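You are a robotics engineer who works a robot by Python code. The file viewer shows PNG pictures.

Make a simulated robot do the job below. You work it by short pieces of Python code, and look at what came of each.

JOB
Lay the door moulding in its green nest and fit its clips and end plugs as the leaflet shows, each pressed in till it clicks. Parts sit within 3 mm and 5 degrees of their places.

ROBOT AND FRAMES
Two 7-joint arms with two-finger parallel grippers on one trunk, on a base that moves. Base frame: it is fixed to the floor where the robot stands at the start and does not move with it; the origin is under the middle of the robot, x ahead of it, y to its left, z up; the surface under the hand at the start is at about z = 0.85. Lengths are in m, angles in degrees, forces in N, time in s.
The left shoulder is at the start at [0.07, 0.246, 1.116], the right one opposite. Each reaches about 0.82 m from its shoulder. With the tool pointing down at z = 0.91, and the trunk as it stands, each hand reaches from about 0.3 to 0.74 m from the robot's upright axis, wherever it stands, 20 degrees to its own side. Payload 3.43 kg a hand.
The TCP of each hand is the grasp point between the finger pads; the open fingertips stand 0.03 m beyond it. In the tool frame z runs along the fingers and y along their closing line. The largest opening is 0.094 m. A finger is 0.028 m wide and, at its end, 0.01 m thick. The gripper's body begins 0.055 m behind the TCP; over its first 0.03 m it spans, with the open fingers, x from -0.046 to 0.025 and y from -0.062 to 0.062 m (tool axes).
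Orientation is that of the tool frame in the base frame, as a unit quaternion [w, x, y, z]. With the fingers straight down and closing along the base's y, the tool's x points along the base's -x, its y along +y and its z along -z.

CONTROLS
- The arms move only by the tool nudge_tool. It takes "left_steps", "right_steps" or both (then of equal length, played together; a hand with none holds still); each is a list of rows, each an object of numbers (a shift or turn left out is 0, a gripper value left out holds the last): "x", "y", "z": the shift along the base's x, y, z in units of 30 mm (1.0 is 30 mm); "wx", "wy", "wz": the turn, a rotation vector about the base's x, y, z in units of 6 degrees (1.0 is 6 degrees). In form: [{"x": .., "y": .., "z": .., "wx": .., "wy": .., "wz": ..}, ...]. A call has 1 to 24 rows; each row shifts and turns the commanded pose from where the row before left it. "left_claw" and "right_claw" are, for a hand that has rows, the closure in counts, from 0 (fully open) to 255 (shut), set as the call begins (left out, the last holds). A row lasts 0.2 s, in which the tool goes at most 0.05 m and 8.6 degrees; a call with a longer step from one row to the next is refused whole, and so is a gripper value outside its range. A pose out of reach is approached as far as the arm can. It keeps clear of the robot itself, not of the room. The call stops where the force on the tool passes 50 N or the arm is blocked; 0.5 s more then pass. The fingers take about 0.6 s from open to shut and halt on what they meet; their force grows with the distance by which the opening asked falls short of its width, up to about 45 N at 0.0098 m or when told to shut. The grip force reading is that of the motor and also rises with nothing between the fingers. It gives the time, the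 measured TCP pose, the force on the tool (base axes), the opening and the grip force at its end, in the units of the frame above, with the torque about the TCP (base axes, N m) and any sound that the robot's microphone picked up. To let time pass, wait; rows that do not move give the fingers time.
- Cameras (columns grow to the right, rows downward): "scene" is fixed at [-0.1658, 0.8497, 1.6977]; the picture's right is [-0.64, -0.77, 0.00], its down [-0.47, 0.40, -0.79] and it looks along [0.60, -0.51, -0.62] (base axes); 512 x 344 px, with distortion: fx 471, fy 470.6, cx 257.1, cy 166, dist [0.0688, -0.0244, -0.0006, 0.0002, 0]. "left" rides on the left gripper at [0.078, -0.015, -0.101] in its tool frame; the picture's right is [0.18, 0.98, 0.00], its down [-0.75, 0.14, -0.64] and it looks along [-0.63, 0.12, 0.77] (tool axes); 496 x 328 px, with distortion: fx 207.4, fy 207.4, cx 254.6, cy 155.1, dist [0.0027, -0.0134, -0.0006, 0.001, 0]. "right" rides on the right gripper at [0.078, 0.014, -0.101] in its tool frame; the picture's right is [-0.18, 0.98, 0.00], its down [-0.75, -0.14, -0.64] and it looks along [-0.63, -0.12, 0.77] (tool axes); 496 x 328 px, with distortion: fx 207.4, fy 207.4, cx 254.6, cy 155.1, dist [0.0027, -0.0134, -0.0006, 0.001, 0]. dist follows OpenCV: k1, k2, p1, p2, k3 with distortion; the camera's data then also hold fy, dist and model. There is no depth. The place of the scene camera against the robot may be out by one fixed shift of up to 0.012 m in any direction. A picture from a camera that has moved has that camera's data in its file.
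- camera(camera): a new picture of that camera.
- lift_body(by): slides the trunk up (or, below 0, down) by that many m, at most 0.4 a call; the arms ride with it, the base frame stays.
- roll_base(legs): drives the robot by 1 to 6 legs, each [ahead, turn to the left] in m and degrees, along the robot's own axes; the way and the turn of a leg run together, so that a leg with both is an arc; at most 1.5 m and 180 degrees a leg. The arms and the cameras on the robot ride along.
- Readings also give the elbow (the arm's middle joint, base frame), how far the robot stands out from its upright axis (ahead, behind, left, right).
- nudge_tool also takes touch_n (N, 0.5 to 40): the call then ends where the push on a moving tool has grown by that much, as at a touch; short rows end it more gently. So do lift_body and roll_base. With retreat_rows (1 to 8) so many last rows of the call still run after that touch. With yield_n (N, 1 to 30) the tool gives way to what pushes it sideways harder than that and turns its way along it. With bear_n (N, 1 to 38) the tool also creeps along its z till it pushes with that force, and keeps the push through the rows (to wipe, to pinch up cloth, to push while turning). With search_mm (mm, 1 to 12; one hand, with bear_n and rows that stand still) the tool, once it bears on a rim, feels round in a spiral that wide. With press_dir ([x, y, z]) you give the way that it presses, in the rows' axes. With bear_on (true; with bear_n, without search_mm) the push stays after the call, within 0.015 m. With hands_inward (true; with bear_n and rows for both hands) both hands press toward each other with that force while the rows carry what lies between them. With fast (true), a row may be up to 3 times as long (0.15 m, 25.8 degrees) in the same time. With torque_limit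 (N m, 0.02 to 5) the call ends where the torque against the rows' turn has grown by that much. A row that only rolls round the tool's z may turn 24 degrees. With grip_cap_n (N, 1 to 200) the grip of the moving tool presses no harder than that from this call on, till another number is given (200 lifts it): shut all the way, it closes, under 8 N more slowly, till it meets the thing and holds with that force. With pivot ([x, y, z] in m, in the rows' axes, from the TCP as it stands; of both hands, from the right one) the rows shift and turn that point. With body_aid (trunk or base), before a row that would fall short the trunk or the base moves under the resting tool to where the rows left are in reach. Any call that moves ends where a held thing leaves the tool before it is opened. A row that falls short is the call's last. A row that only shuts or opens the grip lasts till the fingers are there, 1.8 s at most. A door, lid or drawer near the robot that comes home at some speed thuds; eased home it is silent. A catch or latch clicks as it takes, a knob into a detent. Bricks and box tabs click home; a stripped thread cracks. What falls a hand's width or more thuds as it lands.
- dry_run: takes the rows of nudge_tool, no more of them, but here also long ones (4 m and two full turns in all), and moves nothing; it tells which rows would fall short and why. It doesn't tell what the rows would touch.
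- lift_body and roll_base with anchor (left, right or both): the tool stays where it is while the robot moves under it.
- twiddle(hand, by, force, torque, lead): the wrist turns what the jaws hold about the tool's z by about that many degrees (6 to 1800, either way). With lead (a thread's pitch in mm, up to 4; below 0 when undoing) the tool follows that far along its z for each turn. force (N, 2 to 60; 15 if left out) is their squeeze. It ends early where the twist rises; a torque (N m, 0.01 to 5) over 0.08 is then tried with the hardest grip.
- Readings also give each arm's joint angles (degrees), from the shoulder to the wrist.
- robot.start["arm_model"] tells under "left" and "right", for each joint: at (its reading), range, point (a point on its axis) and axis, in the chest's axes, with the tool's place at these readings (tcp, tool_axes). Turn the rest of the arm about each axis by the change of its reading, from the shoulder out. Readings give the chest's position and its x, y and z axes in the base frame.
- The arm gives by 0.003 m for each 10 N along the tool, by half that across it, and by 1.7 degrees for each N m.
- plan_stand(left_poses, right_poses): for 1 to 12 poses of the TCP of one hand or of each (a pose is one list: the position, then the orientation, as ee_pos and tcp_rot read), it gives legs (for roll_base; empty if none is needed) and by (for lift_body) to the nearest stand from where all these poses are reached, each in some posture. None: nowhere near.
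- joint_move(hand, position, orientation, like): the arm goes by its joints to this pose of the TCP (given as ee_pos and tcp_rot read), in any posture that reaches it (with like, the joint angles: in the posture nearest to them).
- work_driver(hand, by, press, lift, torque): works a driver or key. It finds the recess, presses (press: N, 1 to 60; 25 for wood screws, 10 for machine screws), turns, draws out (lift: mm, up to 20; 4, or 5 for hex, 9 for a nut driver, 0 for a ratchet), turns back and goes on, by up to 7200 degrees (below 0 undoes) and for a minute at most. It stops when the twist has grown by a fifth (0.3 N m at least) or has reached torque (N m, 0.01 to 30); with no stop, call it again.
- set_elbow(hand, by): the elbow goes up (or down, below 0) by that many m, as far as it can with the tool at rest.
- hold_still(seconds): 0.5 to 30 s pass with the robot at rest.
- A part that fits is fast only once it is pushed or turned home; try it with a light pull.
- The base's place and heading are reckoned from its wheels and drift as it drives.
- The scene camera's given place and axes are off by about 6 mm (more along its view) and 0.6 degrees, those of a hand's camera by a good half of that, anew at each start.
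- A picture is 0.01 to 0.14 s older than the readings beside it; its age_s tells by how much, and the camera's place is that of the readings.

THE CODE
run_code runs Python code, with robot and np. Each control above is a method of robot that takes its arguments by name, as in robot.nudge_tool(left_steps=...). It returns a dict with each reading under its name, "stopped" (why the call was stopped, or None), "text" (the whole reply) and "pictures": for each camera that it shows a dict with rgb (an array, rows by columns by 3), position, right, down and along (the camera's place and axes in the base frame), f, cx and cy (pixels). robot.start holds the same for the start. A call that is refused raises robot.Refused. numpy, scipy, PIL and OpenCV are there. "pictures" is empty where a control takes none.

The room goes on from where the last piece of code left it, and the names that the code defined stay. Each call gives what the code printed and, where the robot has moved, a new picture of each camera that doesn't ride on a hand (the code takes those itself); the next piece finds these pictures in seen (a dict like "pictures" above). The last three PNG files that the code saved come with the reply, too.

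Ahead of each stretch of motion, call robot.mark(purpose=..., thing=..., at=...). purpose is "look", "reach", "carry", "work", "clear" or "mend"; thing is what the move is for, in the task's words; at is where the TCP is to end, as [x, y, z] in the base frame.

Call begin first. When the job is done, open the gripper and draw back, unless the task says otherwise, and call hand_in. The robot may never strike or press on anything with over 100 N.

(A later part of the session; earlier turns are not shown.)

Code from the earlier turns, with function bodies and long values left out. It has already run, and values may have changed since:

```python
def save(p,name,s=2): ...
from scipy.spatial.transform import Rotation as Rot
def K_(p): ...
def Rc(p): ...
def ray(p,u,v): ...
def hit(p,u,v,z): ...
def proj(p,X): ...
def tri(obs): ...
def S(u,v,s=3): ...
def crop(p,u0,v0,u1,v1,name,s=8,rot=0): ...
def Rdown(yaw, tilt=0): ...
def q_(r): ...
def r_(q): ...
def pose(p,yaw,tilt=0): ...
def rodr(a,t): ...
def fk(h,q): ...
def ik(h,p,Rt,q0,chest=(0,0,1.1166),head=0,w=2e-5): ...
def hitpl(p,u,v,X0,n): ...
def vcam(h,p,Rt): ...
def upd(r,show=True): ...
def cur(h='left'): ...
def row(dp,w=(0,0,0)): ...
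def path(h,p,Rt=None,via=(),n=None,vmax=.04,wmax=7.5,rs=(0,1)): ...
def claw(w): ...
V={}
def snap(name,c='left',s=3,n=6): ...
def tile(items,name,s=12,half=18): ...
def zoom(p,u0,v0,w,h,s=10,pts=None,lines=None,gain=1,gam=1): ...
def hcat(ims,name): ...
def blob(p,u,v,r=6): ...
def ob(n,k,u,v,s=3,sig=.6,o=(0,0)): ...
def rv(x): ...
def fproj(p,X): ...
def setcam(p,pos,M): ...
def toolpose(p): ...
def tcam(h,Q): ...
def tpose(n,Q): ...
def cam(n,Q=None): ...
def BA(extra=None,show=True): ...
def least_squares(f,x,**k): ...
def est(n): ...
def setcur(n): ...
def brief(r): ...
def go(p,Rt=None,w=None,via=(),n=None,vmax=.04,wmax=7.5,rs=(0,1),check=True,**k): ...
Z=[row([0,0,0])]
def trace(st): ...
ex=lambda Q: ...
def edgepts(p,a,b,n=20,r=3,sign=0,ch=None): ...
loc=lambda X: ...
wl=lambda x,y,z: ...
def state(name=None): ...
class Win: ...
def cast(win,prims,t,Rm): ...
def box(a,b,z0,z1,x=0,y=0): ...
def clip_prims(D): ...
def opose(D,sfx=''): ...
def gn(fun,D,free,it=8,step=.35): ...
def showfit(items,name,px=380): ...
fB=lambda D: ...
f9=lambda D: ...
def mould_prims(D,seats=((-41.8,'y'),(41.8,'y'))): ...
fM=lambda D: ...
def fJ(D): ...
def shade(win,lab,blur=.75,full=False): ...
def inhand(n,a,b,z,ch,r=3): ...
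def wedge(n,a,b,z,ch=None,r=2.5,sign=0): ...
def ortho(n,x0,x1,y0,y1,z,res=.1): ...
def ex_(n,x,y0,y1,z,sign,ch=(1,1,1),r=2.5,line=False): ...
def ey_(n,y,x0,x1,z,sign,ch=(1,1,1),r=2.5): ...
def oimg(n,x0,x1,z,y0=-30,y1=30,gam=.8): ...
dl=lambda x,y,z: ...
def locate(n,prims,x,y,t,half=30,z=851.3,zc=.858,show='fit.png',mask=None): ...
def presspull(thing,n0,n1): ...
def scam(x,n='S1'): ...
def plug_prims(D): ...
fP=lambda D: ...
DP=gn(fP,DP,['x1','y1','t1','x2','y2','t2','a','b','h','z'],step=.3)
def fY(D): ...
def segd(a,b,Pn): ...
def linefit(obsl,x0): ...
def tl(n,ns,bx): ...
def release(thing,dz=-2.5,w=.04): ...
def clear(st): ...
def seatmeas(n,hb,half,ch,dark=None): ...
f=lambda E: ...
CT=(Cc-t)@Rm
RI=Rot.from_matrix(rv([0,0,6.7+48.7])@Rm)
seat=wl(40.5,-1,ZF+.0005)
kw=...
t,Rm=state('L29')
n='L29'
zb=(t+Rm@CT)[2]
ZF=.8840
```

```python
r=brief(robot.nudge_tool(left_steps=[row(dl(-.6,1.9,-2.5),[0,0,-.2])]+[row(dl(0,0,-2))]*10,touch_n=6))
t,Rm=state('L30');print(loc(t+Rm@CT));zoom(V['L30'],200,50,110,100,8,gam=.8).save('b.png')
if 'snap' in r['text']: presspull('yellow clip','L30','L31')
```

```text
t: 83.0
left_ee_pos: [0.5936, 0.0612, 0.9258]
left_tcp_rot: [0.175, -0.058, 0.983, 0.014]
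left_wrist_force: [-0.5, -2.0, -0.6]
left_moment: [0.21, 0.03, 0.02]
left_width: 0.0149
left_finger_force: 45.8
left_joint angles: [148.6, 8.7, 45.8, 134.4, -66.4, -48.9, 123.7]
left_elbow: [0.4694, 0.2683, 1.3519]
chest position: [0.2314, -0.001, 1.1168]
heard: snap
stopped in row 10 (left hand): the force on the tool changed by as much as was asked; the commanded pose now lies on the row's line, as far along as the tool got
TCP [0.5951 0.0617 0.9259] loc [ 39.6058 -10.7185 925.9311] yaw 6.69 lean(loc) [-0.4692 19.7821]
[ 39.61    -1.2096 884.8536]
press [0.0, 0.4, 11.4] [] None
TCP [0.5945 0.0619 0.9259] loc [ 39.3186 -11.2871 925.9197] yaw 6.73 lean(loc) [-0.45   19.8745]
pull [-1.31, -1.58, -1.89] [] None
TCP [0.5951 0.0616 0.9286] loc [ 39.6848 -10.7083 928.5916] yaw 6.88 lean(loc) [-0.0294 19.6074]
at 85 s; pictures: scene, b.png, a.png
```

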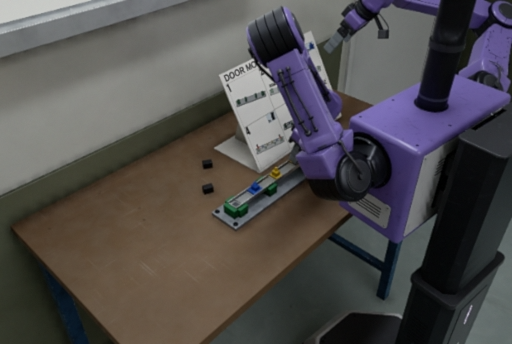

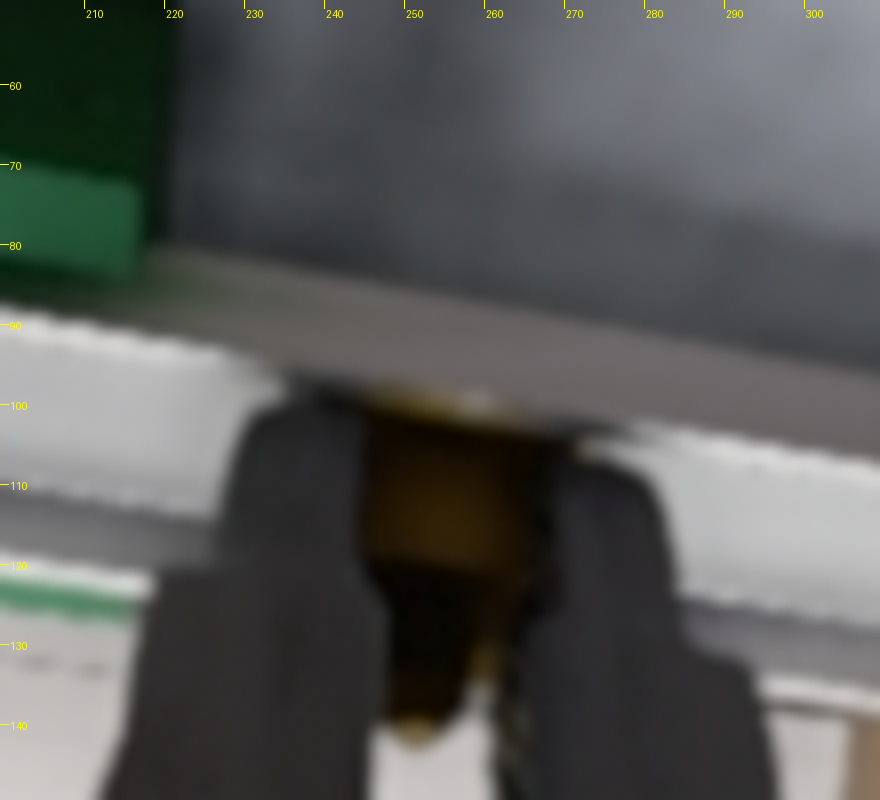

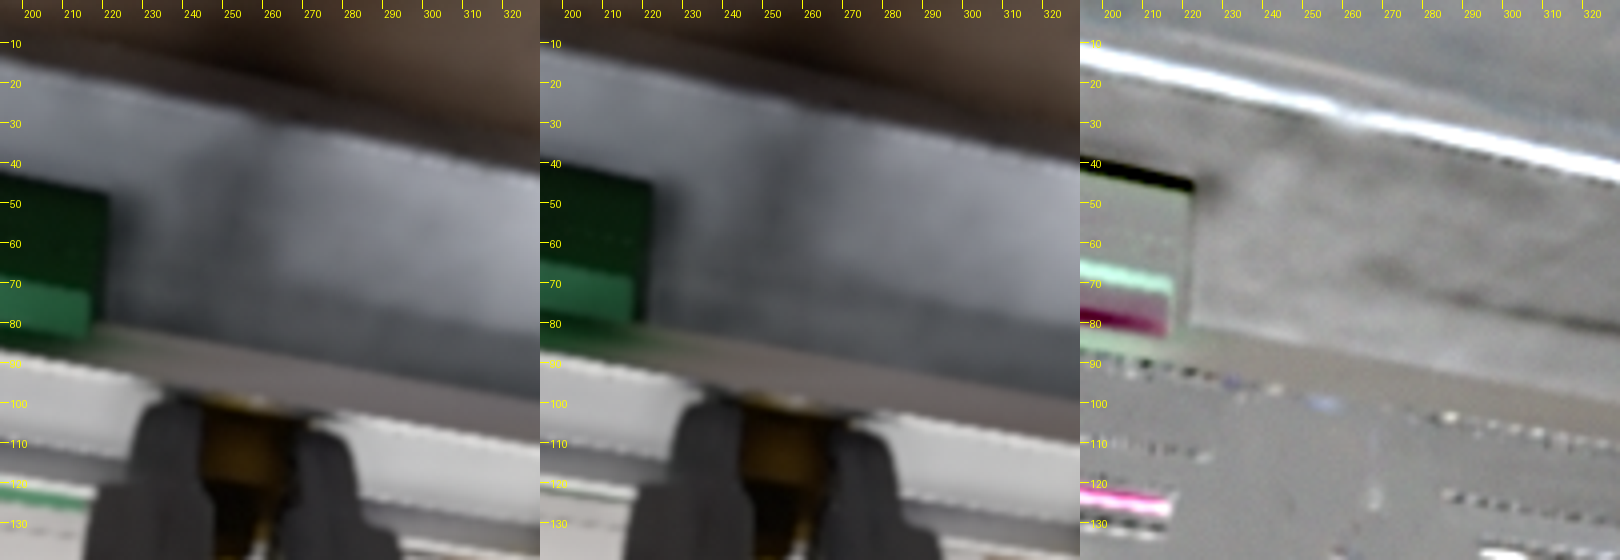

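```python
t,_=release('yellow clip',dz=-2.8,w=.03)
robot.mark(purpose='reach',thing='end plug',at=[.700,.3045,.893])
kw=dict(p=[.700,.3045,.920],Rt=Rdown(-14.5),via=[[t[0],t[1],.995],[.635,.17,1.0],[.695,.30,.99]],vmax=.03,rs=(.15,.7))
st=path('left',**kw);clear(st)
go(w=.05,**kw)
state('L32');save(V['L32'],'L32.png',2)
D=locate('L32',plug_prims(DP),700,304.5,-14.5,half=26,zc=.861)
```

```text
0.0299 [] None
TCP [0.5971 0.0628 0.9276] loc [ 38.6788  -8.5671 927.6463] yaw 6.82 lean(loc) [-0.1781 19.6411]
[0.5973 0.0634 0.9406] leaflet 0.073 wall 0.384
[0.5983 0.0663 0.9577] leaflet 0.08 wall 0.382
[0.6013 0.0748 0.9768] leaflet 0.086 wall 0.378
[0.6076 0.0924 0.9919] leaflet 0.085 wall 0.369
[0.6162 0.1168 0.9975] leaflet 0.078 wall 0.352
[0.626  0.1435 0.9983] leaflet 0.073 wall 0.333
[0.6369 0.1708 0.9982] leaflet 0.064 wall 0.313
[0.6485 0.1982 0.9973] leaflet 0.058 wall 0.293
[0.6604 0.2251 0.9957] leaflet 0.064 wall 0.273
[0.6723 0.2507 0.9926] leaflet 0.072 wall 0.254
[0.683  0.2732 0.9835] leaflet 0.075 wall 0.241
[0.6912 0.2897 0.9679] leaflet 0.082 wall 0.231
[0.6962 0.299  0.9496] leaflet 0.087 wall 0.225
[0.6988 0.3031 0.9328] leaflet 0.09 wall 0.222
[0.7    0.3045 0.92  ] leaflet 0.091 wall 0.22
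t: 89.3
left_ee_pos: [0.7, 0.3046, 0.9165]
left_tcp_rot: [-0.001, 0.129, 0.992, -0.002]
left_wrist_force: [-0.8, 0.3, -1.0]
left_moment: [0.02, -0.03, -0.01]
left_width: 0.0499
left_finger_force: 0.1
left_joint angles: [137.2, 56.3, 32.0, 111.5, -49.2, -79.5, 46.5]
left_elbow: [0.4387, 0.4809, 1.2283]
chest position: [0.2322, -0.0002, 1.1168]
TCP [0.7004 0.3048 0.9171] loc [-189.6057  122.2441  917.0946] yaw -14.78 lean(loc) [ 0.1995 -0.1193]
{'x': 698.74, 'y': 304.38, 't': -13.56} rms 3.59
{'x': 698.74, 'y': 304.38, 't': -13.56} rms 3.59
at 89 s; pictures: scene, L32.png, fit.png
```

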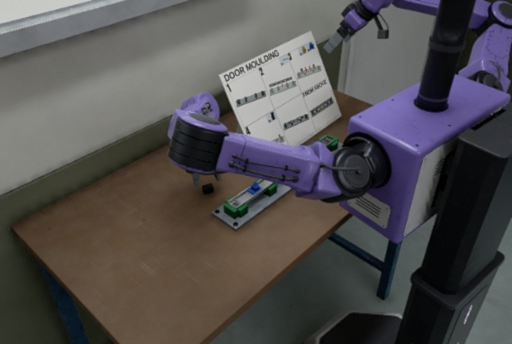

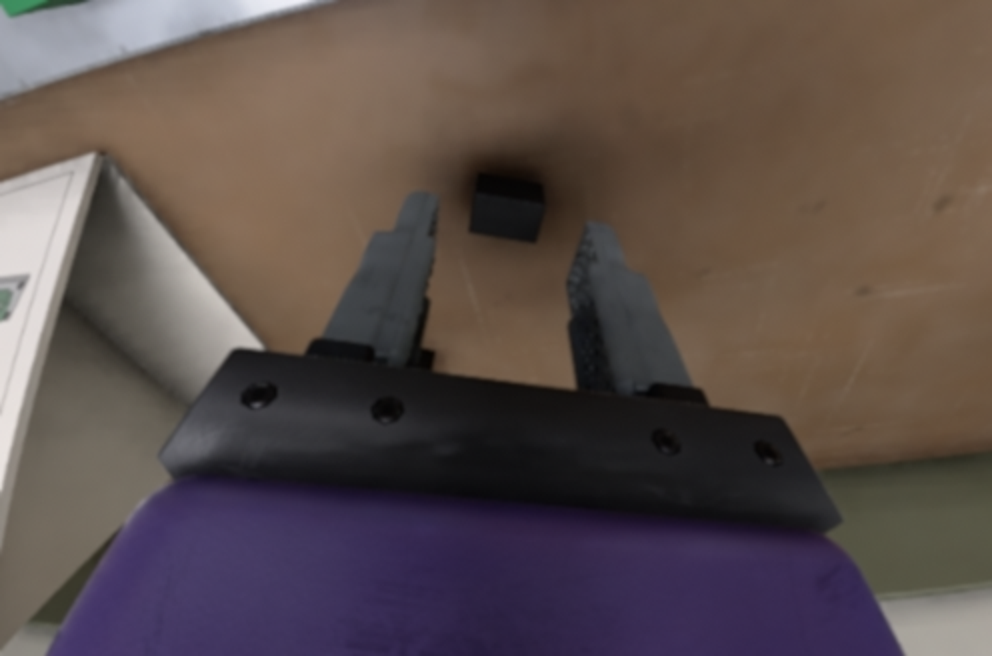

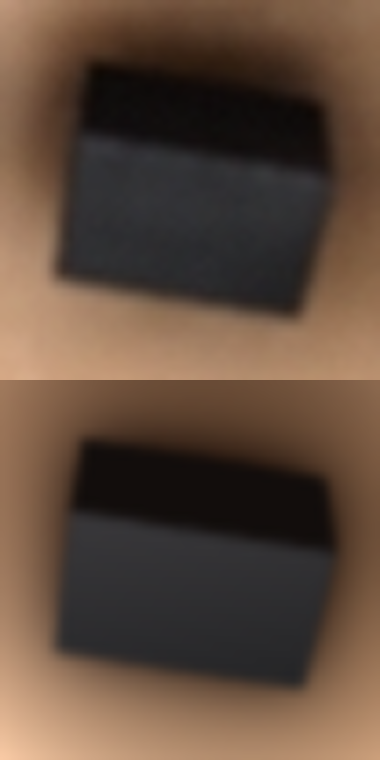

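```python
setcur('L32')
go([D['x']*1e-3,D['y']*1e-3,.8927],Rdown(D['t']),n=4)
t,_=state()
assert .892<t[2]<.8955
brief(robot.nudge_tool(left_steps=Z*2,left_claw=255))
t,_=state('L33');HB=t[2]-.8513;zoom(V['L33'],205,70,100,100,8,gam=.6).save('a.png')
kw=dict(p=wl(193,-1,.900+HB),Rt=Rdown(-83.3),via=[[t[0],t[1],1.0],[.61,.2,1.005],wl(190,-3,1.005)],vmax=.035,rs=(.12,.7))
st=path('left',**kw);clear(st);print(robot.dry_run(left_steps=st+[row([0,0,-.02])])['text'])
```

```text
t: 90.5
left_ee_pos: [0.6951, 0.3034, 0.8925]
left_tcp_rot: [0.002, 0.118, 0.993, 0.001]
left_wrist_force: [0.5, -0.3, 0.4]
left_moment: [0.02, 0.01, 0.0]
left_width: 0.0499
left_finger_force: 0.1
left_joint angles: [134.8, 55.7, 30.6, 112.3, -53.2, -75.2, 47.8]
left_elbow: [0.4422, 0.4788, 1.2231]
chest position: [0.2321, -0.0002, 1.1168]
TCP [0.6958 0.3036 0.8926] loc [-188.9589  117.5802  892.5601] yaw -13.54 lean(loc) [-0.1593  0.2592]
t: 91.5
left_ee_pos: [0.6956, 0.3035, 0.8929]
left_tcp_rot: [0.002, 0.118, 0.993, 0.001]
left_wrist_force: [-0.3, 0.0, -0.4]
left_mean force: [-0.1, -0.06, 0.05]
left_moment: [-0.02, -0.02, 0.05]
left_width: 0.0272
left_finger_force: 44.7
left_joint angles: [134.9, 55.7, 30.7, 112.2, -53.0, -75.3, 47.7]
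left_elbow: [0.4437, 0.4776, 1.2243]
chest position: [0.2321, -0.0001, 1.1168]
TCP [0.6963 0.3037 0.893 ] loc [-189.004   118.0848  893.0066] yaw -13.54 lean(loc) [-0.1593  0.2542]
[0.6962 0.3035 0.9061] leaflet 0.092 wall 0.225
[0.6954 0.3026 0.9226] leaflet 0.09 wall 0.226
[0.6933 0.3001 0.9421] leaflet 0.088 wall 0.228
[0.689  0.2949 0.9636] leaflet 0.086 wall 0.232
[0.6804 0.2845 0.9845] leaflet 0.088 wall 0.239
[0.666  0.2673 0.999 ] leaflet 0.096 wall 0.254
[0.6481 0.2453 1.0028] leaflet 0.098 wall 0.272
[0.6341 0.2189 1.0036] leaflet 0.098 wall 0.289
[0.6248 0.1894 1.0042] leaflet 0.08 wall 0.302
[0.619  0.1585 1.0046] leaflet 0.069 wall 0.313
[0.6159 0.127  1.0048] leaflet 0.073 wall 0.323
[0.6147 0.0955 1.0049] leaflet 0.079 wall 0.331
[0.6149 0.0646 1.005 ] leaflet 0.084 wall 0.339
[0.6159 0.0346 1.0046] leaflet 0.087 wall 0.346
[0.617  0.006  1.0026] leaflet 0.089 wall 0.348
[ 0.6181 -0.0206  0.9985] leaflet 0.09 wall 0.35
[ 0.6192 -0.0447  0.9919] leaflet 0.089 wall 0.352
[ 0.6203 -0.0649  0.9822] leaflet 0.086 wall 0.353
[ 0.6213 -0.0796  0.9691] leaflet 0.081 wall 0.354
[ 0.6221 -0.0874  0.9545] leaflet 0.074 wall 0.354
[ 0.6226 -0.0896  0.9417] leaflet 0.067 wall 0.354
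every row is in reach
at 92 s; pictures: scene, a.png
```

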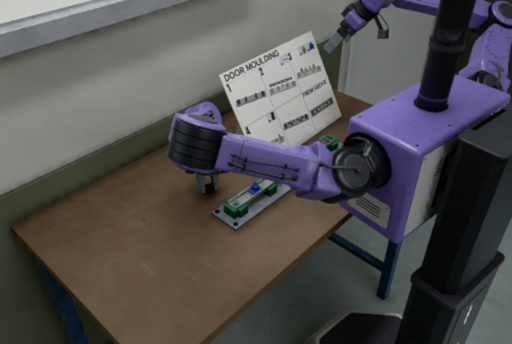

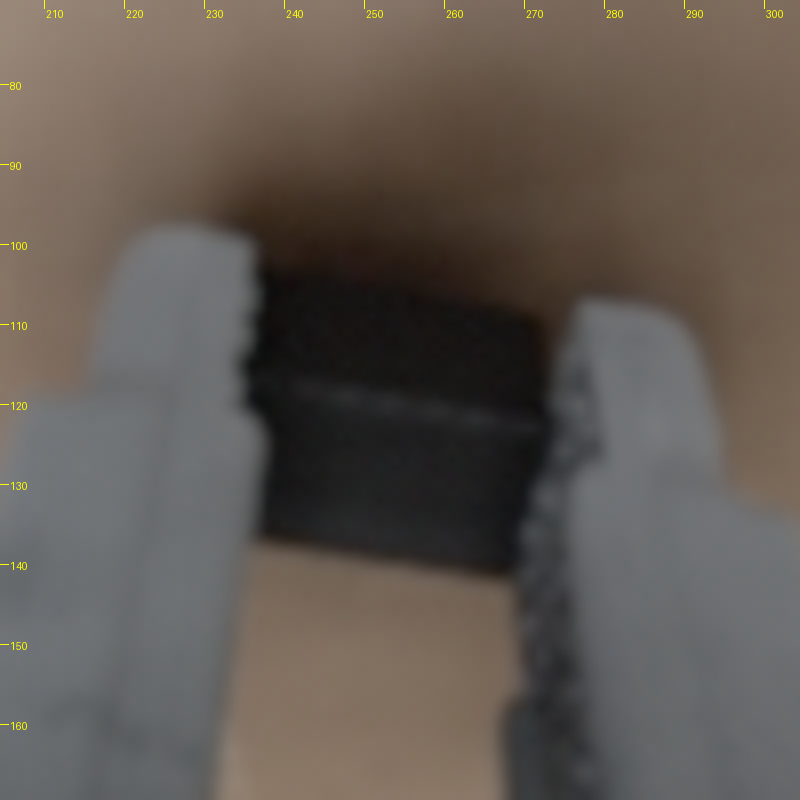

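```python
print(inhand('L33',(241,103),(268,107.7),HB,(1,0,0)).mean(0),inhand('L33',(240,137.5),(266,141),HB-.020,(1,0,0)).mean(0))
kw['p']=wl(190,-1,.900+HB)
robot.mark(purpose='carry',thing='end plug',at=[float(a) for a in wl(191,-1,ZF+HB)])
go(**kw)
state('L34');save(V['L34'],'L34.png',2)
hcat([oimg('L34',125,235,ZF),zoom(V['L34'],205,60,100,110,8,gam=.7)],'a.png')
seatmeas('L34',HB,6,(-1,-1,-1),187)
```

```text
[ 6.3595 -0.1123 41.7066] [-11.3983   2.0662  21.7066]
t: 96.2
left_ee_pos: [0.6206, -0.088, 0.9419]
left_tcp_rot: [-0.001, 0.663, 0.748, 0.0]
left_wrist_force: [0.7, -0.3, -0.2]
left_moment: [-0.03, 0.03, 0.03]
left_width: 0.0272
left_finger_force: 45.3
left_joint angles: [121.7, -0.7, 64.7, 96.2, -36.1, -76.8, 20.7]
left_elbow: [0.5561, 0.2167, 1.2582]
chest position: [0.2325, -0.0008, 1.1172]
TCP [ 0.6212 -0.0876  0.9418] loc [190.9043  -2.228  941.775 ] yaw -83.11 lean(loc) [-0.1737 -0.0534]
{'clipnear': 186.08, 'axis': (np.float64(190.78), np.float64(-2.27)), 'dark': 184.5, 'walls': [(-18.0, 16.45), (-18.15, 16.5), (-17.95, 16.45)], 'mid': [-0.78, -0.82, -0.75]}
at 96 s; pictures: scene, L34.png, a.png
```

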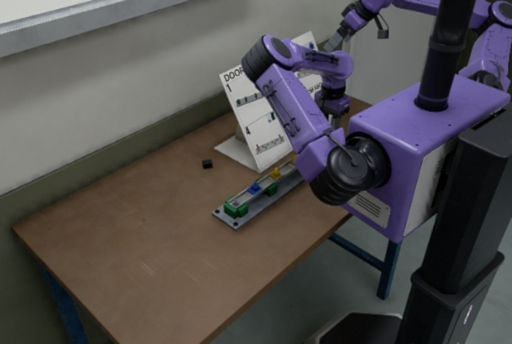

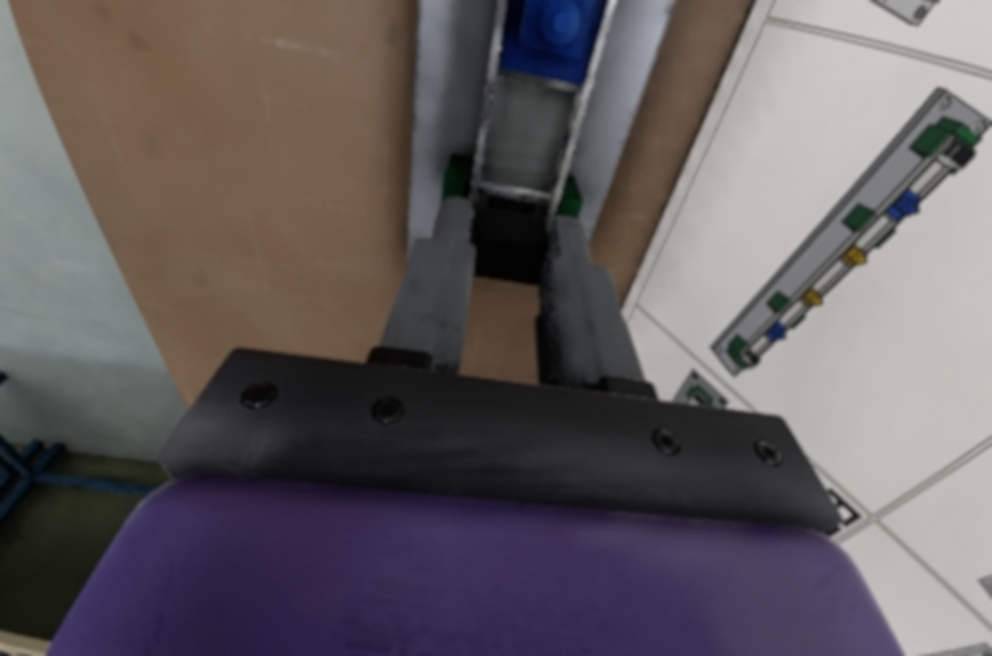

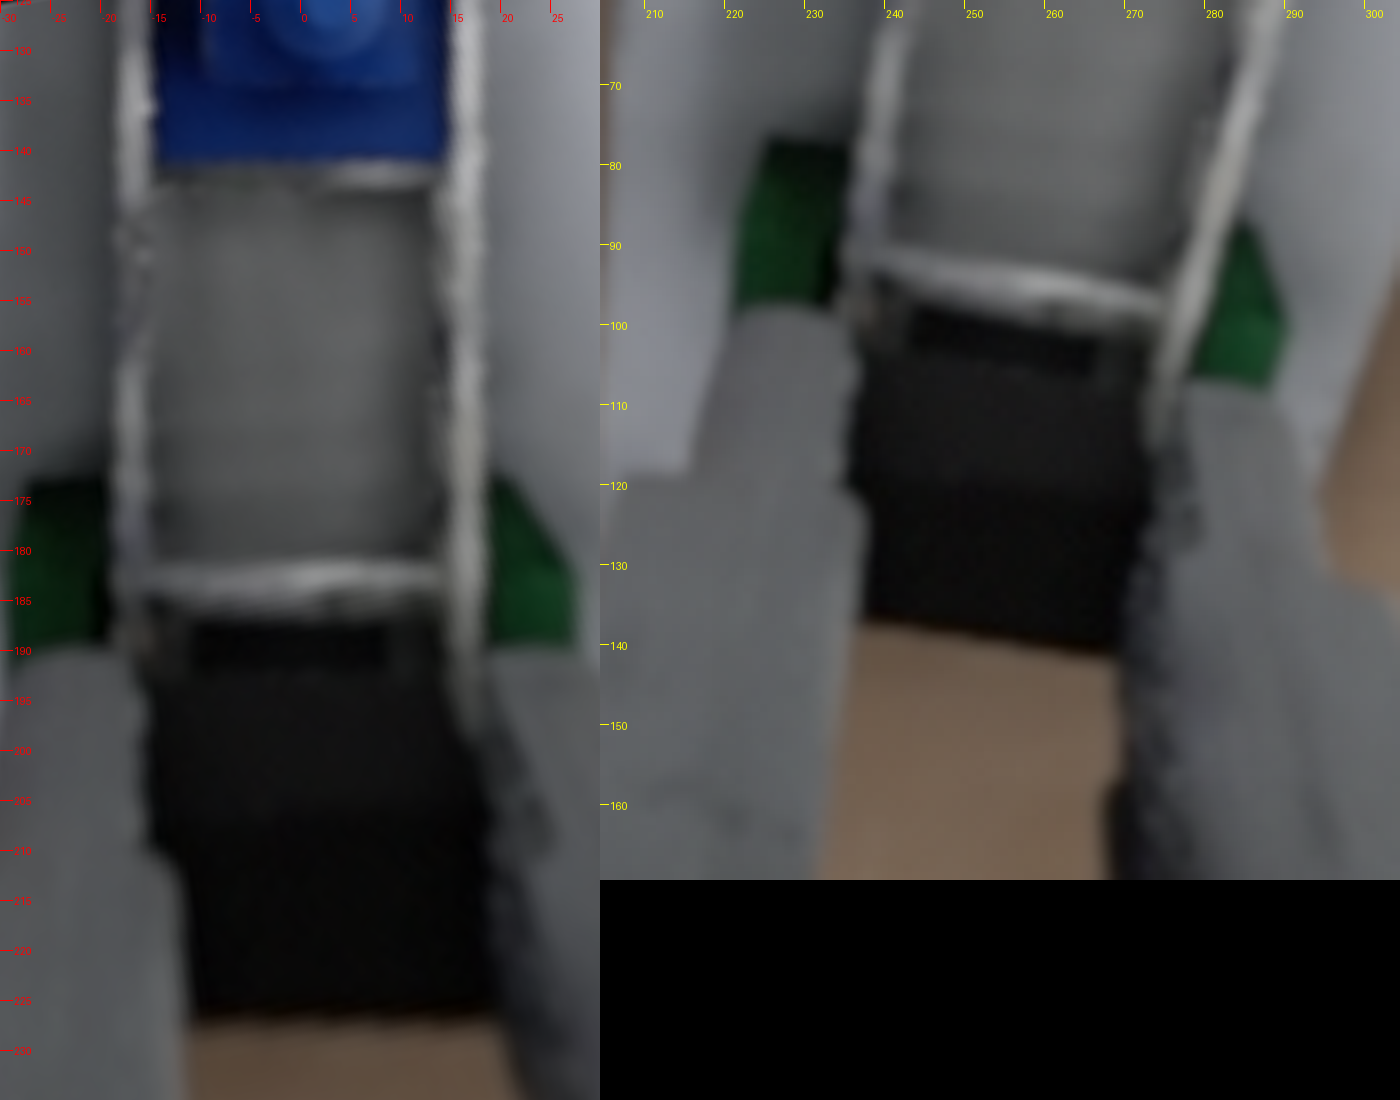

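```python
r=brief(robot.nudge_tool(left_steps=[row(dl(0,1.4,-2.5),[0,0,-.2])]+[row(dl(0,0,-2))]*10,touch_n=6))
t,Rm=state('L35');print(t[2]-HB);zoom(V['L35'],200,50,110,100,8,gam=.7).save('b.png')
if 'snap' in r['text']: presspull('end plug','L35','L36')
```

```text
t: 98.0
left_ee_pos: [0.6253, -0.0881, 0.9361]
left_tcp_rot: [-0.002, 0.666, 0.746, 0.0]
left_wrist_force: [0.5, 0.0, 1.4]
left_moment: [-0.04, -0.07, -0.03]
left_width: 0.0272
left_finger_force: 44.6
left_joint angles: [120.2, -0.6, 64.8, 95.7, -37.5, -77.0, 20.5]
left_elbow: [0.5583, 0.2162, 1.2529]
chest position: [0.2324, -0.0008, 1.1172]
stopped in row 7 (left hand): the force on the tool changed by as much as was asked; the commanded pose now lies on the row's line, as far along as the tool got
TCP [ 0.6255 -0.0876  0.9361] loc [191.4165   2.0339 936.0857] yaw -83.54 lean(loc) [-0.1533 -0.0789]
0.8943791083540255
at 98 s; pictures: scene, b.png
```

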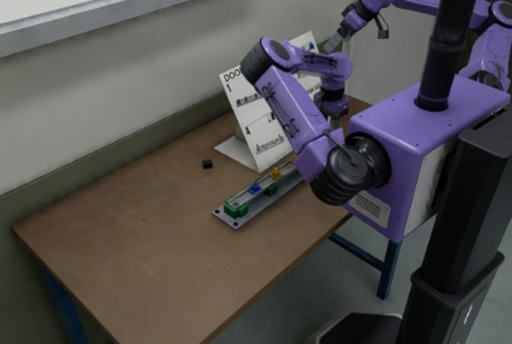

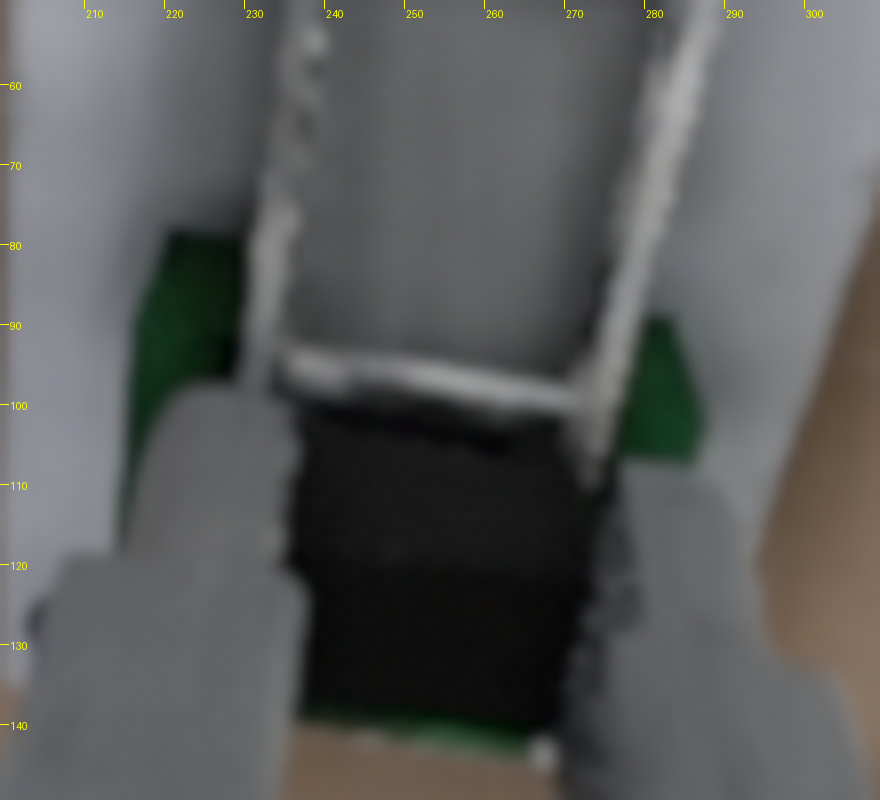

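```python
m=seatmeas('L35',HB,6,(-1,-1,-1))
dy=np.median(m['mid'])-m['axis'][1]
robot.mark(purpose='mend',thing='end plug',at=[float(a) for a in wl(191,-1,ZF+HB)])
r=upd(robot.nudge_tool(left_steps=[row(dl(-.3,dy*.5,1.5),[0,0,.15]),row(dl(0,dy*.4,0))]),False)
state('L36');m=seatmeas('L36',HB,6,(-1,-1,-1))
for n in('L34','L35','L36'): print(ex_(n,141,-8,8,ZF+.007,-1,(-1,0,1)))
```

```text
{'clipnear': 182.8, 'axis': (np.float64(191.3), np.float64(1.98)), 'walls': [(-17.15, 17.4), (-17.15, 17.55), (-17.15, 17.65)], 'mid': [0.12, 0.2, 0.25]}
TCP [ 0.6221 -0.0876  0.9374] loc [190.9512  -1.338  937.4289] yaw -83.07 lean(loc) [-0.1711 -0.0369]
{'clipnear': 182.33, 'axis': (np.float64(190.83), np.float64(-1.36)), 'walls': [(-17.7, 16.7), (-18.1, 16.7), (-17.9, 16.7)], 'mid': [-0.5, -0.7, -0.6]}
139.8
140.1
139.65
at 99 s; pictures: scene
```

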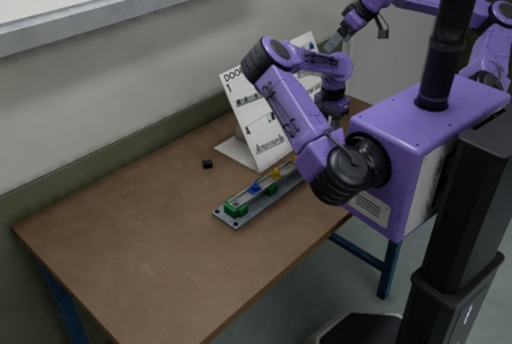

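```python
robot.mark(purpose='carry',thing='end plug',at=[float(a) for a in wl(191,-1,ZF+HB)])
r=brief(robot.nudge_tool(left_steps=[row(dl(0,0,-2))]*9,touch_n=6))
t,Rm=state('L37');print(t[2]-HB);zoom(V['L37'],200,50,110,100,8,gam=.7).save('b.png');m=seatmeas('L37',HB,6,(-1,-1,-1))
if 'snap' in r['text']: presspull('end plug','L37','L38')
```

```text
t: 100.4
left_ee_pos: [0.6224, -0.0863, 0.9305]
left_tcp_rot: [-0.002, 0.662, 0.749, 0.0]
left_wrist_force: [0.1, -0.3, -0.9]
left_moment: [-0.03, 0.01, 0.03]
left_width: 0.0272
left_finger_force: 45.0
left_joint angles: [120.3, -1.0, 64.2, 96.1, -37.8, -75.9, 21.0]
left_elbow: [0.5595, 0.2158, 1.2536]
chest position: [0.2326, -0.0008, 1.1172]
stopped in row 6 (left hand): the force on the tool changed by as much as was asked; the commanded pose now lies on the row's line, as far along as the tool got
TCP [ 0.6234 -0.0867  0.9305] loc [190.2764   0.1485 930.496 ] yaw -82.93 lean(loc) [-0.1997 -0.1386]
0.8887893277900588
{'clipnear': 181.63, 'axis': (np.float64(190.13), np.float64(0.05)), 'walls': [(-17.25, 17.35), (-17.15, 17.35), (-17.15, 17.45)], 'mid': [0.05, 0.1, 0.15]}
at 100 s; pictures: scene, b.png
```

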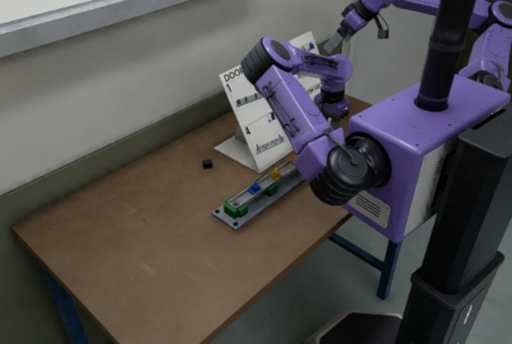

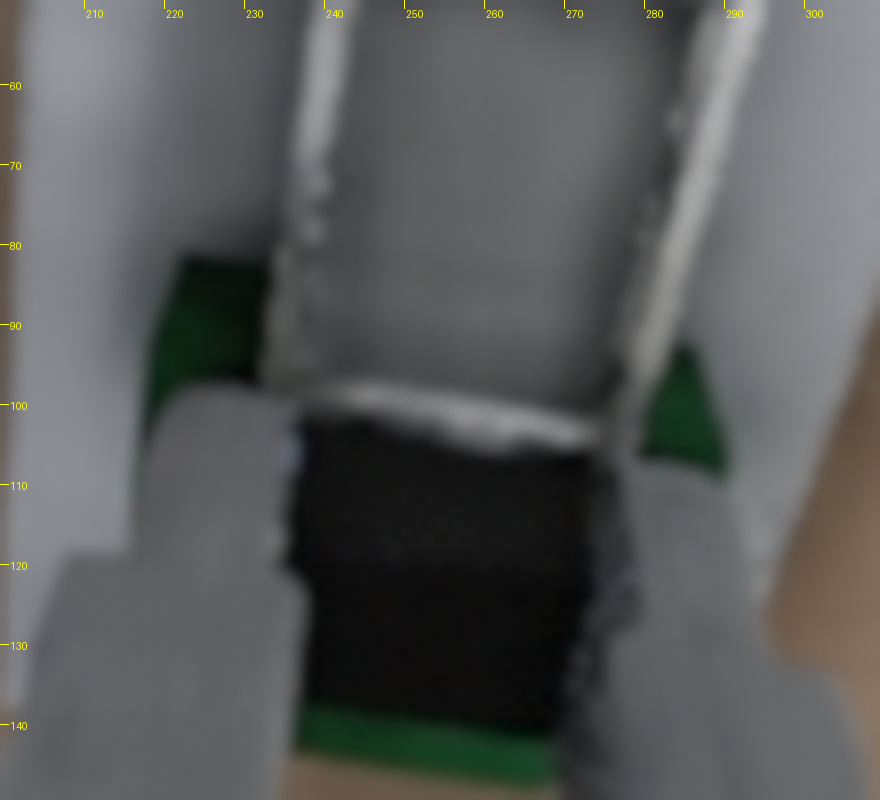

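```python
for n in('L34','L35','L36','L37'):
    t,Rm=est(n);b=ex_(n,141,-8,8,ZF+.007,-1,(-1,0,1))
    im,xs,ys=ortho(n,b+35,b+52,2,10,ZF+.004,.5);print(n,b,'axis-b',round(loc(t+Rm@[0,0,HB])[0]-b,2));print(np.round(im.mean((1,2))).astype(int))
print(xs-b)
for n,hb in(('L13',.0421),('L18',.0425),('L25',.0418)):
    t,Rm=est(n);x=loc(t+Rm@[0,0,hb])[0];im,xs,ys=ortho(n,x-24,x-8,2,10,t[2]-hb+.004,.5);print(n,np.round(im.mean((1,2))).astype(int))
print(xs-x)
print(inhand('L37',(241,138),(266,141),HB-.020,(0,1,0)).mean(0),inhand('L33',(242,117.5),(268,122.3),HB-.020,(1,1,1),1.5).mean(0))
hcat([zoom(V[n],230,85,50,65,10,gam=.45) for n in('L34','L36','L37')],'a.png')
```

```text
L34 139.8 axis-b 50.98
[ 53  52  51  50  48  46  44  45  53  70  90 104 108  99  84  67  54  46  40  33  25  17  10   6   5   5   5   5   6   6   7   9  10  10]
L35 140.1 axis-b 51.2
[ 54  52  50  48  46  44  41  43  51  70  94 113 120 114  95  70  47  29  19  13   9   5   3   2   2   4   6   8   9   9   9   9   9   9]
L36 139.65 axis-b 51.18
[50 49 47 46 44 43 41 41 46 57 73 88 97 96 87 71 55 42 32 24 16  9  5  3  3  3  5  6  8  9 10 10  9  9]
L37 139.4 axis-b 50.73
[ 50  49  47  46  44  42  40  43  53  72  91 106 110 105  92  74  59  45  34  23  13   7   6   6   6   6   6   7   7   7   8   8   8   8]
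[35.  35.5 36.  36.5 37.  37.5 38.  38.5 39.  39.5 40.  40.5 41.  41.5 42.  42.5 43.  43.5 44.  44.5 45.  45.5 46.  46.5 47.  47.5 48.  48.5 49.
 49.5 50.  50.5 51.  51.5]
L13 [167 165 164 162 159 153 142 134 135 146 158 162 154 134 104  71  43  31  35  44  52  55  55  53  52  51  50  48  47  45  43  41]
L18 [135 134 132 133 137 141 147 153 158 155 145 130 109  81  55  41  43  54  65  71  72  70  68  66  64  62  60  58  56  54  51  49]
L25 [166 164 162 161 159 157 155 152 150 148 146 142 136 129 127 131 139 145 144 134 115  90  64  47  45  54  65  73  75  74  71  70]
[-24.  -23.5 -23.  -22.5 -22.  -21.5 -21.  -20.5 -20.  -19.5 -19.  -18.5 -18.  -17.5 -17.  -16.5 -16.  -15.5 -15.  -14.5 -14.  -13.5 -13.  -12.5
 -12.  -11.5 -11.  -10.5 -10.   -9.5  -9.   -8.5]
[-11.4749   2.4681  21.7066] [ 6.1498  0.408  21.7066]
at 100 s; pictures: a.png
```

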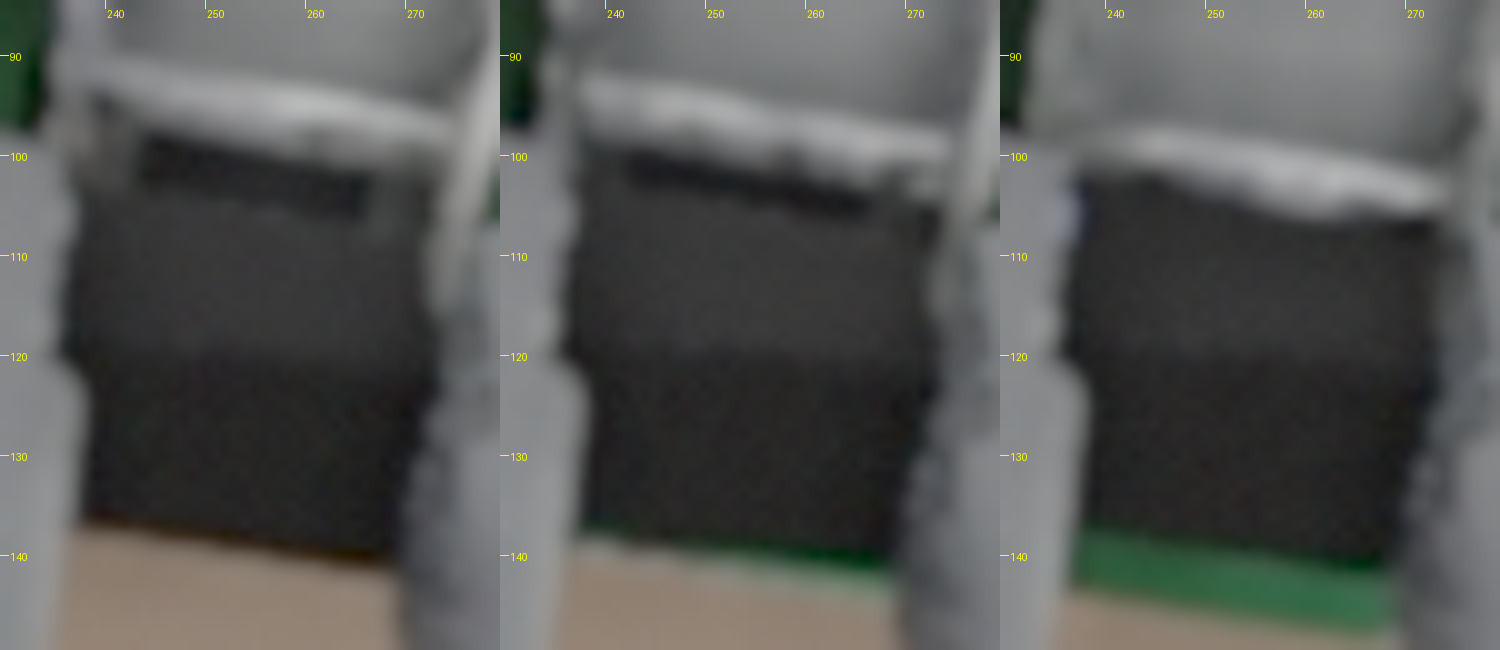

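```python
r=brief(robot.nudge_tool(left_steps=[row(dl(-1.1,0,0),[0,0,-.25])]+[row(dl(0,0,-1.5))]*7,touch_n=6))
t,Rm=state('L38');print(t[2]-HB,loc(t+Rm@[0,0,HB])[0]-ex_('L38',141,-8,8,ZF+.007,-1,(-1,0,1)));zoom(V['L38'],200,50,110,100,8,gam=.6).save('b.png');m=seatmeas('L38',HB,6,(-1,-1,-1))
if 'snap' in r['text']: presspull('end plug','L38','L39')
```

```text
t: 101.9
left_ee_pos: [0.6226, -0.086, 0.9303]
left_tcp_rot: [-0.002, 0.666, 0.746, -0.001]
left_wrist_force: [-1.5, -1.1, 0.8]
left_moment: [-0.06, 0.05, 0.03]
left_width: 0.0272
left_finger_force: 44.6
left_joint angles: [120.2, -0.9, 64.1, 96.0, -37.8, -75.8, 20.2]
left_elbow: [0.5577, 0.2113, 1.2508]
chest position: [0.2321, -0.001, 1.1172]
stopped in row 5 (left hand): the force on the tool changed by as much as was asked; the commanded pose now lies on the row's line, as far along as the tool got
TCP [ 0.6235 -0.0864  0.9302] loc [189.9208   0.2706 930.2323] yaw -83.45 lean(loc) [-0.0639 -0.1902]
0.8885256305928189 50.724339965455016
{'clipnear': 181.37, 'axis': (np.float64(189.87), np.float64(0.13)), 'walls': [(-17.05, 17.4), (-17.05, 17.25), (-17.15, 17.45)], 'mid': [0.17, 0.1, 0.15]}
at 102 s; pictures: scene, b.png
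```

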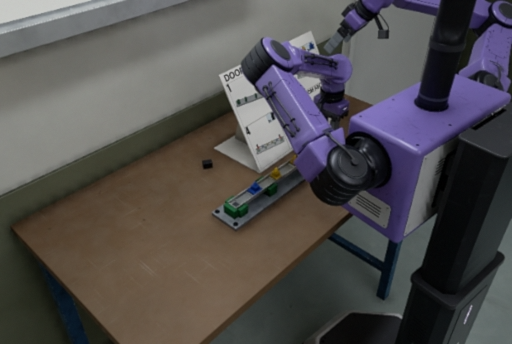

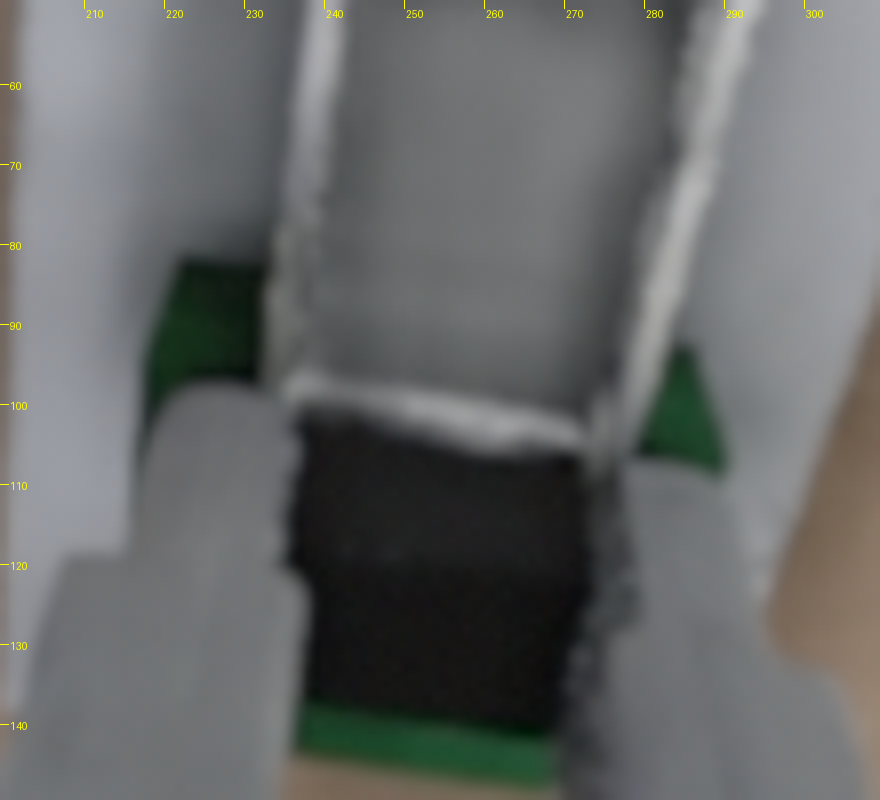

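```python
def rel(n):
    t,Rm=state(n);a=loc(t+Rm@[0,0,HB]);b=ex_(n,141,-8,8,ZF+.007,-1,(-1,0,1));m=seatmeas(n,HB,6,(-1,-1,-1))
    print('zb',round(t[2]-HB,4),'along',round(a[0]-b,2),'across',round(a[1]-np.median(m['mid']),2))
robot.mark(purpose='mend',thing='end plug',at=[float(a) for a in wl(189,0,ZF+HB)])
r=upd(robot.nudge_tool(left_steps=[row(dl(-.3,0,1.8)),row(dl(-1.0,0,0))]),False)
rel('L39')
```

```text
TCP [ 0.6229 -0.0868  0.9319] loc [190.3222  -0.441  931.8912] yaw -83.47 lean(loc) [ 0.0235 -0.1948]
{'clipnear': 181.84, 'axis': (np.float64(190.34), np.float64(-0.58)), 'walls': [(-17.95, 16.95), (-17.65, 16.9), (-17.85, 16.95)], 'mid': [-0.5, -0.38, -0.45]}
zb 0.8902 along 50.44 across -0.13
at 103 s; pictures: scene
```

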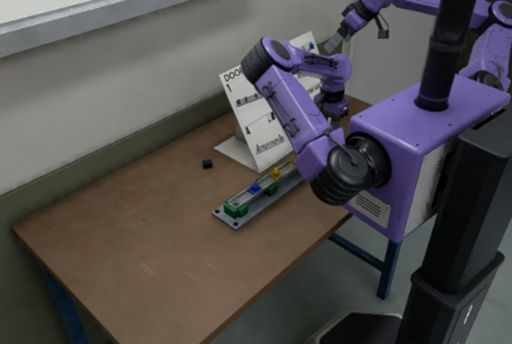

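```python
robot.mark(purpose='carry',thing='end plug',at=[float(a) for a in wl(189.5,0,ZF+HB)])
r=brief(robot.nudge_tool(left_steps=[row(dl(-.6,0,-.3))]+[row(dl(0,0,-1.7))]*8,touch_n=6))
rel('L40');zoom(V['L40'],200,50,110,100,8,gam=.6).save('b.png')
if 'snap' in r['text']: presspull('end plug','L40','L41')
```

```text
t: 104.1
left_ee_pos: [0.623, -0.0846, 0.9295]
left_tcp_rot: [0.003, 0.666, 0.746, -0.004]
left_wrist_force: [-1.0, -2.5, -0.8]
left_moment: [-0.15, -0.07, 0.01]
left_width: 0.0272
left_finger_force: 44.6
left_joint angles: [120.5, -0.3, 63.9, 96.9, -38.3, -74.6, 20.0]
left_elbow: [0.5605, 0.2208, 1.2537]
chest position: [0.2325, -0.0012, 1.1172]
stopped in row 5 (left hand): the force on the tool changed by as much as was asked; the commanded pose now lies on the row's line, as far along as the tool got
TCP [ 0.6231 -0.085   0.9303] loc [188.4976  -0.0068 930.3005] yaw -83.48 lean(loc) [ 0.5959 -0.0631]
{'clipnear': 180.93, 'axis': (np.float64(188.93), np.float64(-0.05)), 'walls': [(-17.3, 17.4), (-17.25, 17.25), (-17.15, 17.25)], 'mid': [0.05, 0.0, 0.05]}
zb 0.8886 along 50.28 across -0.1
at 104 s; pictures: scene, b.png
```

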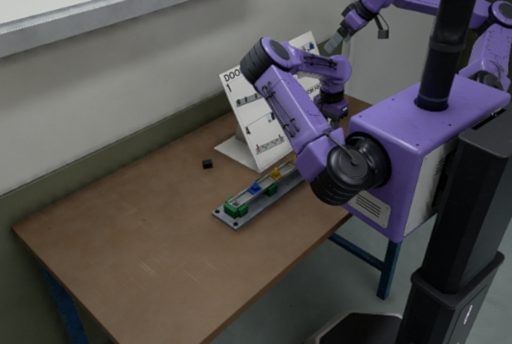

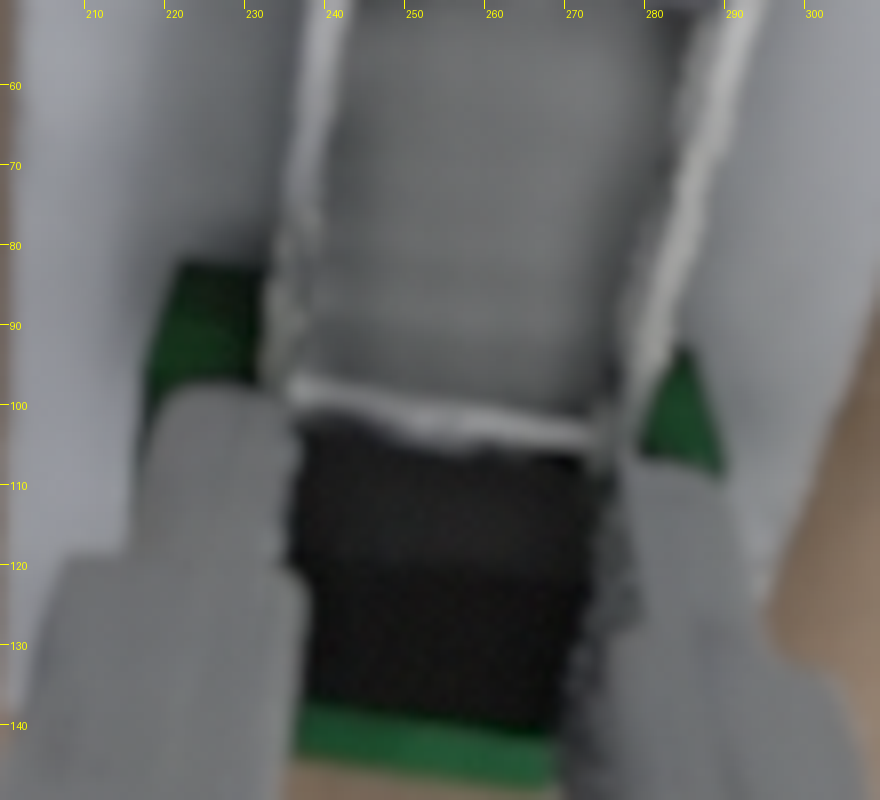

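```python
robot.mark(purpose='work',thing='end plug',at=[float(a) for a in wl(189.5,0,ZF+HB)])
r=brief(robot.nudge_tool(left_steps=[row(dl(1.3,0,-1))]+[row(dl(0,0,-1.5))]*9,touch_n=18))
rel('L41');zoom(V['L41'],200,50,110,100,8,gam=.6).save('b.png')
```

```text
t: 106.2
left_ee_pos: [0.6222, -0.0877, 0.9283]
left_tcp_rot: [-0.002, 0.666, 0.746, 0.0]
left_wrist_force: [-1.8, -0.9, -0.6]
left_moment: [-0.01, 0.0, 0.02]
left_width: 0.0272
left_finger_force: 45.1
left_joint angles: [120.6, -1.2, 63.5, 95.9, -37.3, -75.3, 19.8]
left_elbow: [0.5576, 0.2169, 1.2527]
chest position: [0.2326, 0.0002, 1.1172]
stopped in row 8 (left hand): the force on the tool changed by as much as was asked; the commanded pose now lies on the row's line, as far along as the tool got
TCP [ 0.6227 -0.0865  0.9291] loc [190.0012  -0.5351 929.0518] yaw -83.46 lean(loc) [-0.199  -0.1013]
{'clipnear': 182.71, 'axis': (np.float64(189.86), np.float64(-0.61)), 'walls': [(-17.85, 16.7), (-17.8, 16.7), (-17.85, 16.7)], 'mid': [-0.58, -0.55, -0.58]}
zb 0.8873 along 50.06 across -0.03
at 106 s; pictures: scene, b.png
```

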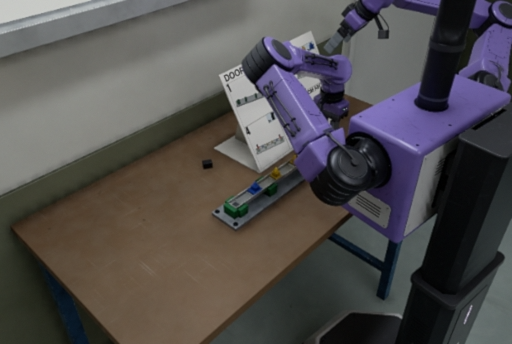

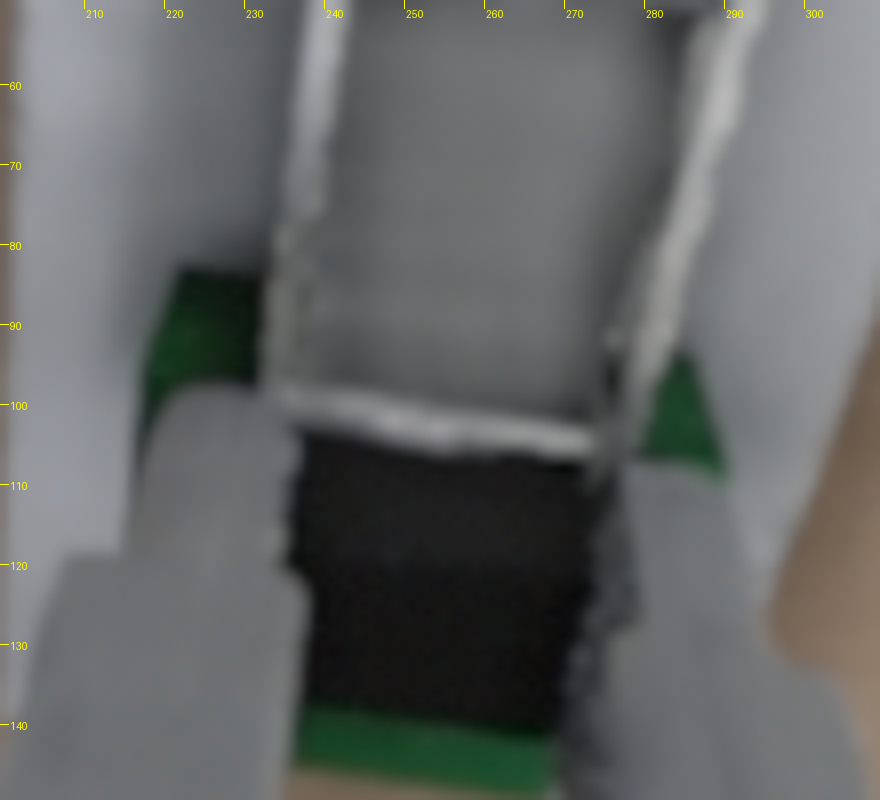

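```python
r=brief(robot.nudge_tool(left_steps=Z*6,bear_n=30))
rel('L42');hcat([zoom(V[n],200,50,110,110,7,gam=.6) for n in('L41','L42')],'b.png')
```

```text
t: 107.6
left_ee_pos: [0.6224, -0.0864, 0.9255]
left_tcp_rot: [0.003, 0.665, 0.747, -0.001]
left_wrist_force: [-0.5, 1.3, 27.5]
left_mean force: [-0.53, 0.16, 18.07]
left_moment: [-0.06, 0.01, 0.02]
left_width: 0.0272
left_finger_force: 44.9
left_joint angles: [120.3, -1.4, 63.0, 96.1, -38.5, -73.7, 19.6]
left_elbow: [0.5576, 0.2118, 1.2547]
chest position: [0.2302, -0.0009, 1.1189]
heard: snap
TCP [ 0.6231 -0.087   0.9253] loc [190.4632  -0.2561 925.2509] yaw -83.35 lean(loc) [0.4053 0.1799]
{'clipnear': 184.16, 'axis': (np.float64(190.76), np.float64(-0.13)), 'walls': [(-17.45, 17.3), (-17.3, 17.25), (-17.3, 17.2)], 'mid': [-0.07, -0.03, -0.05]}
zb 0.8835 along 51.26 across -0.08
at 108 s; pictures: scene, b.png
```

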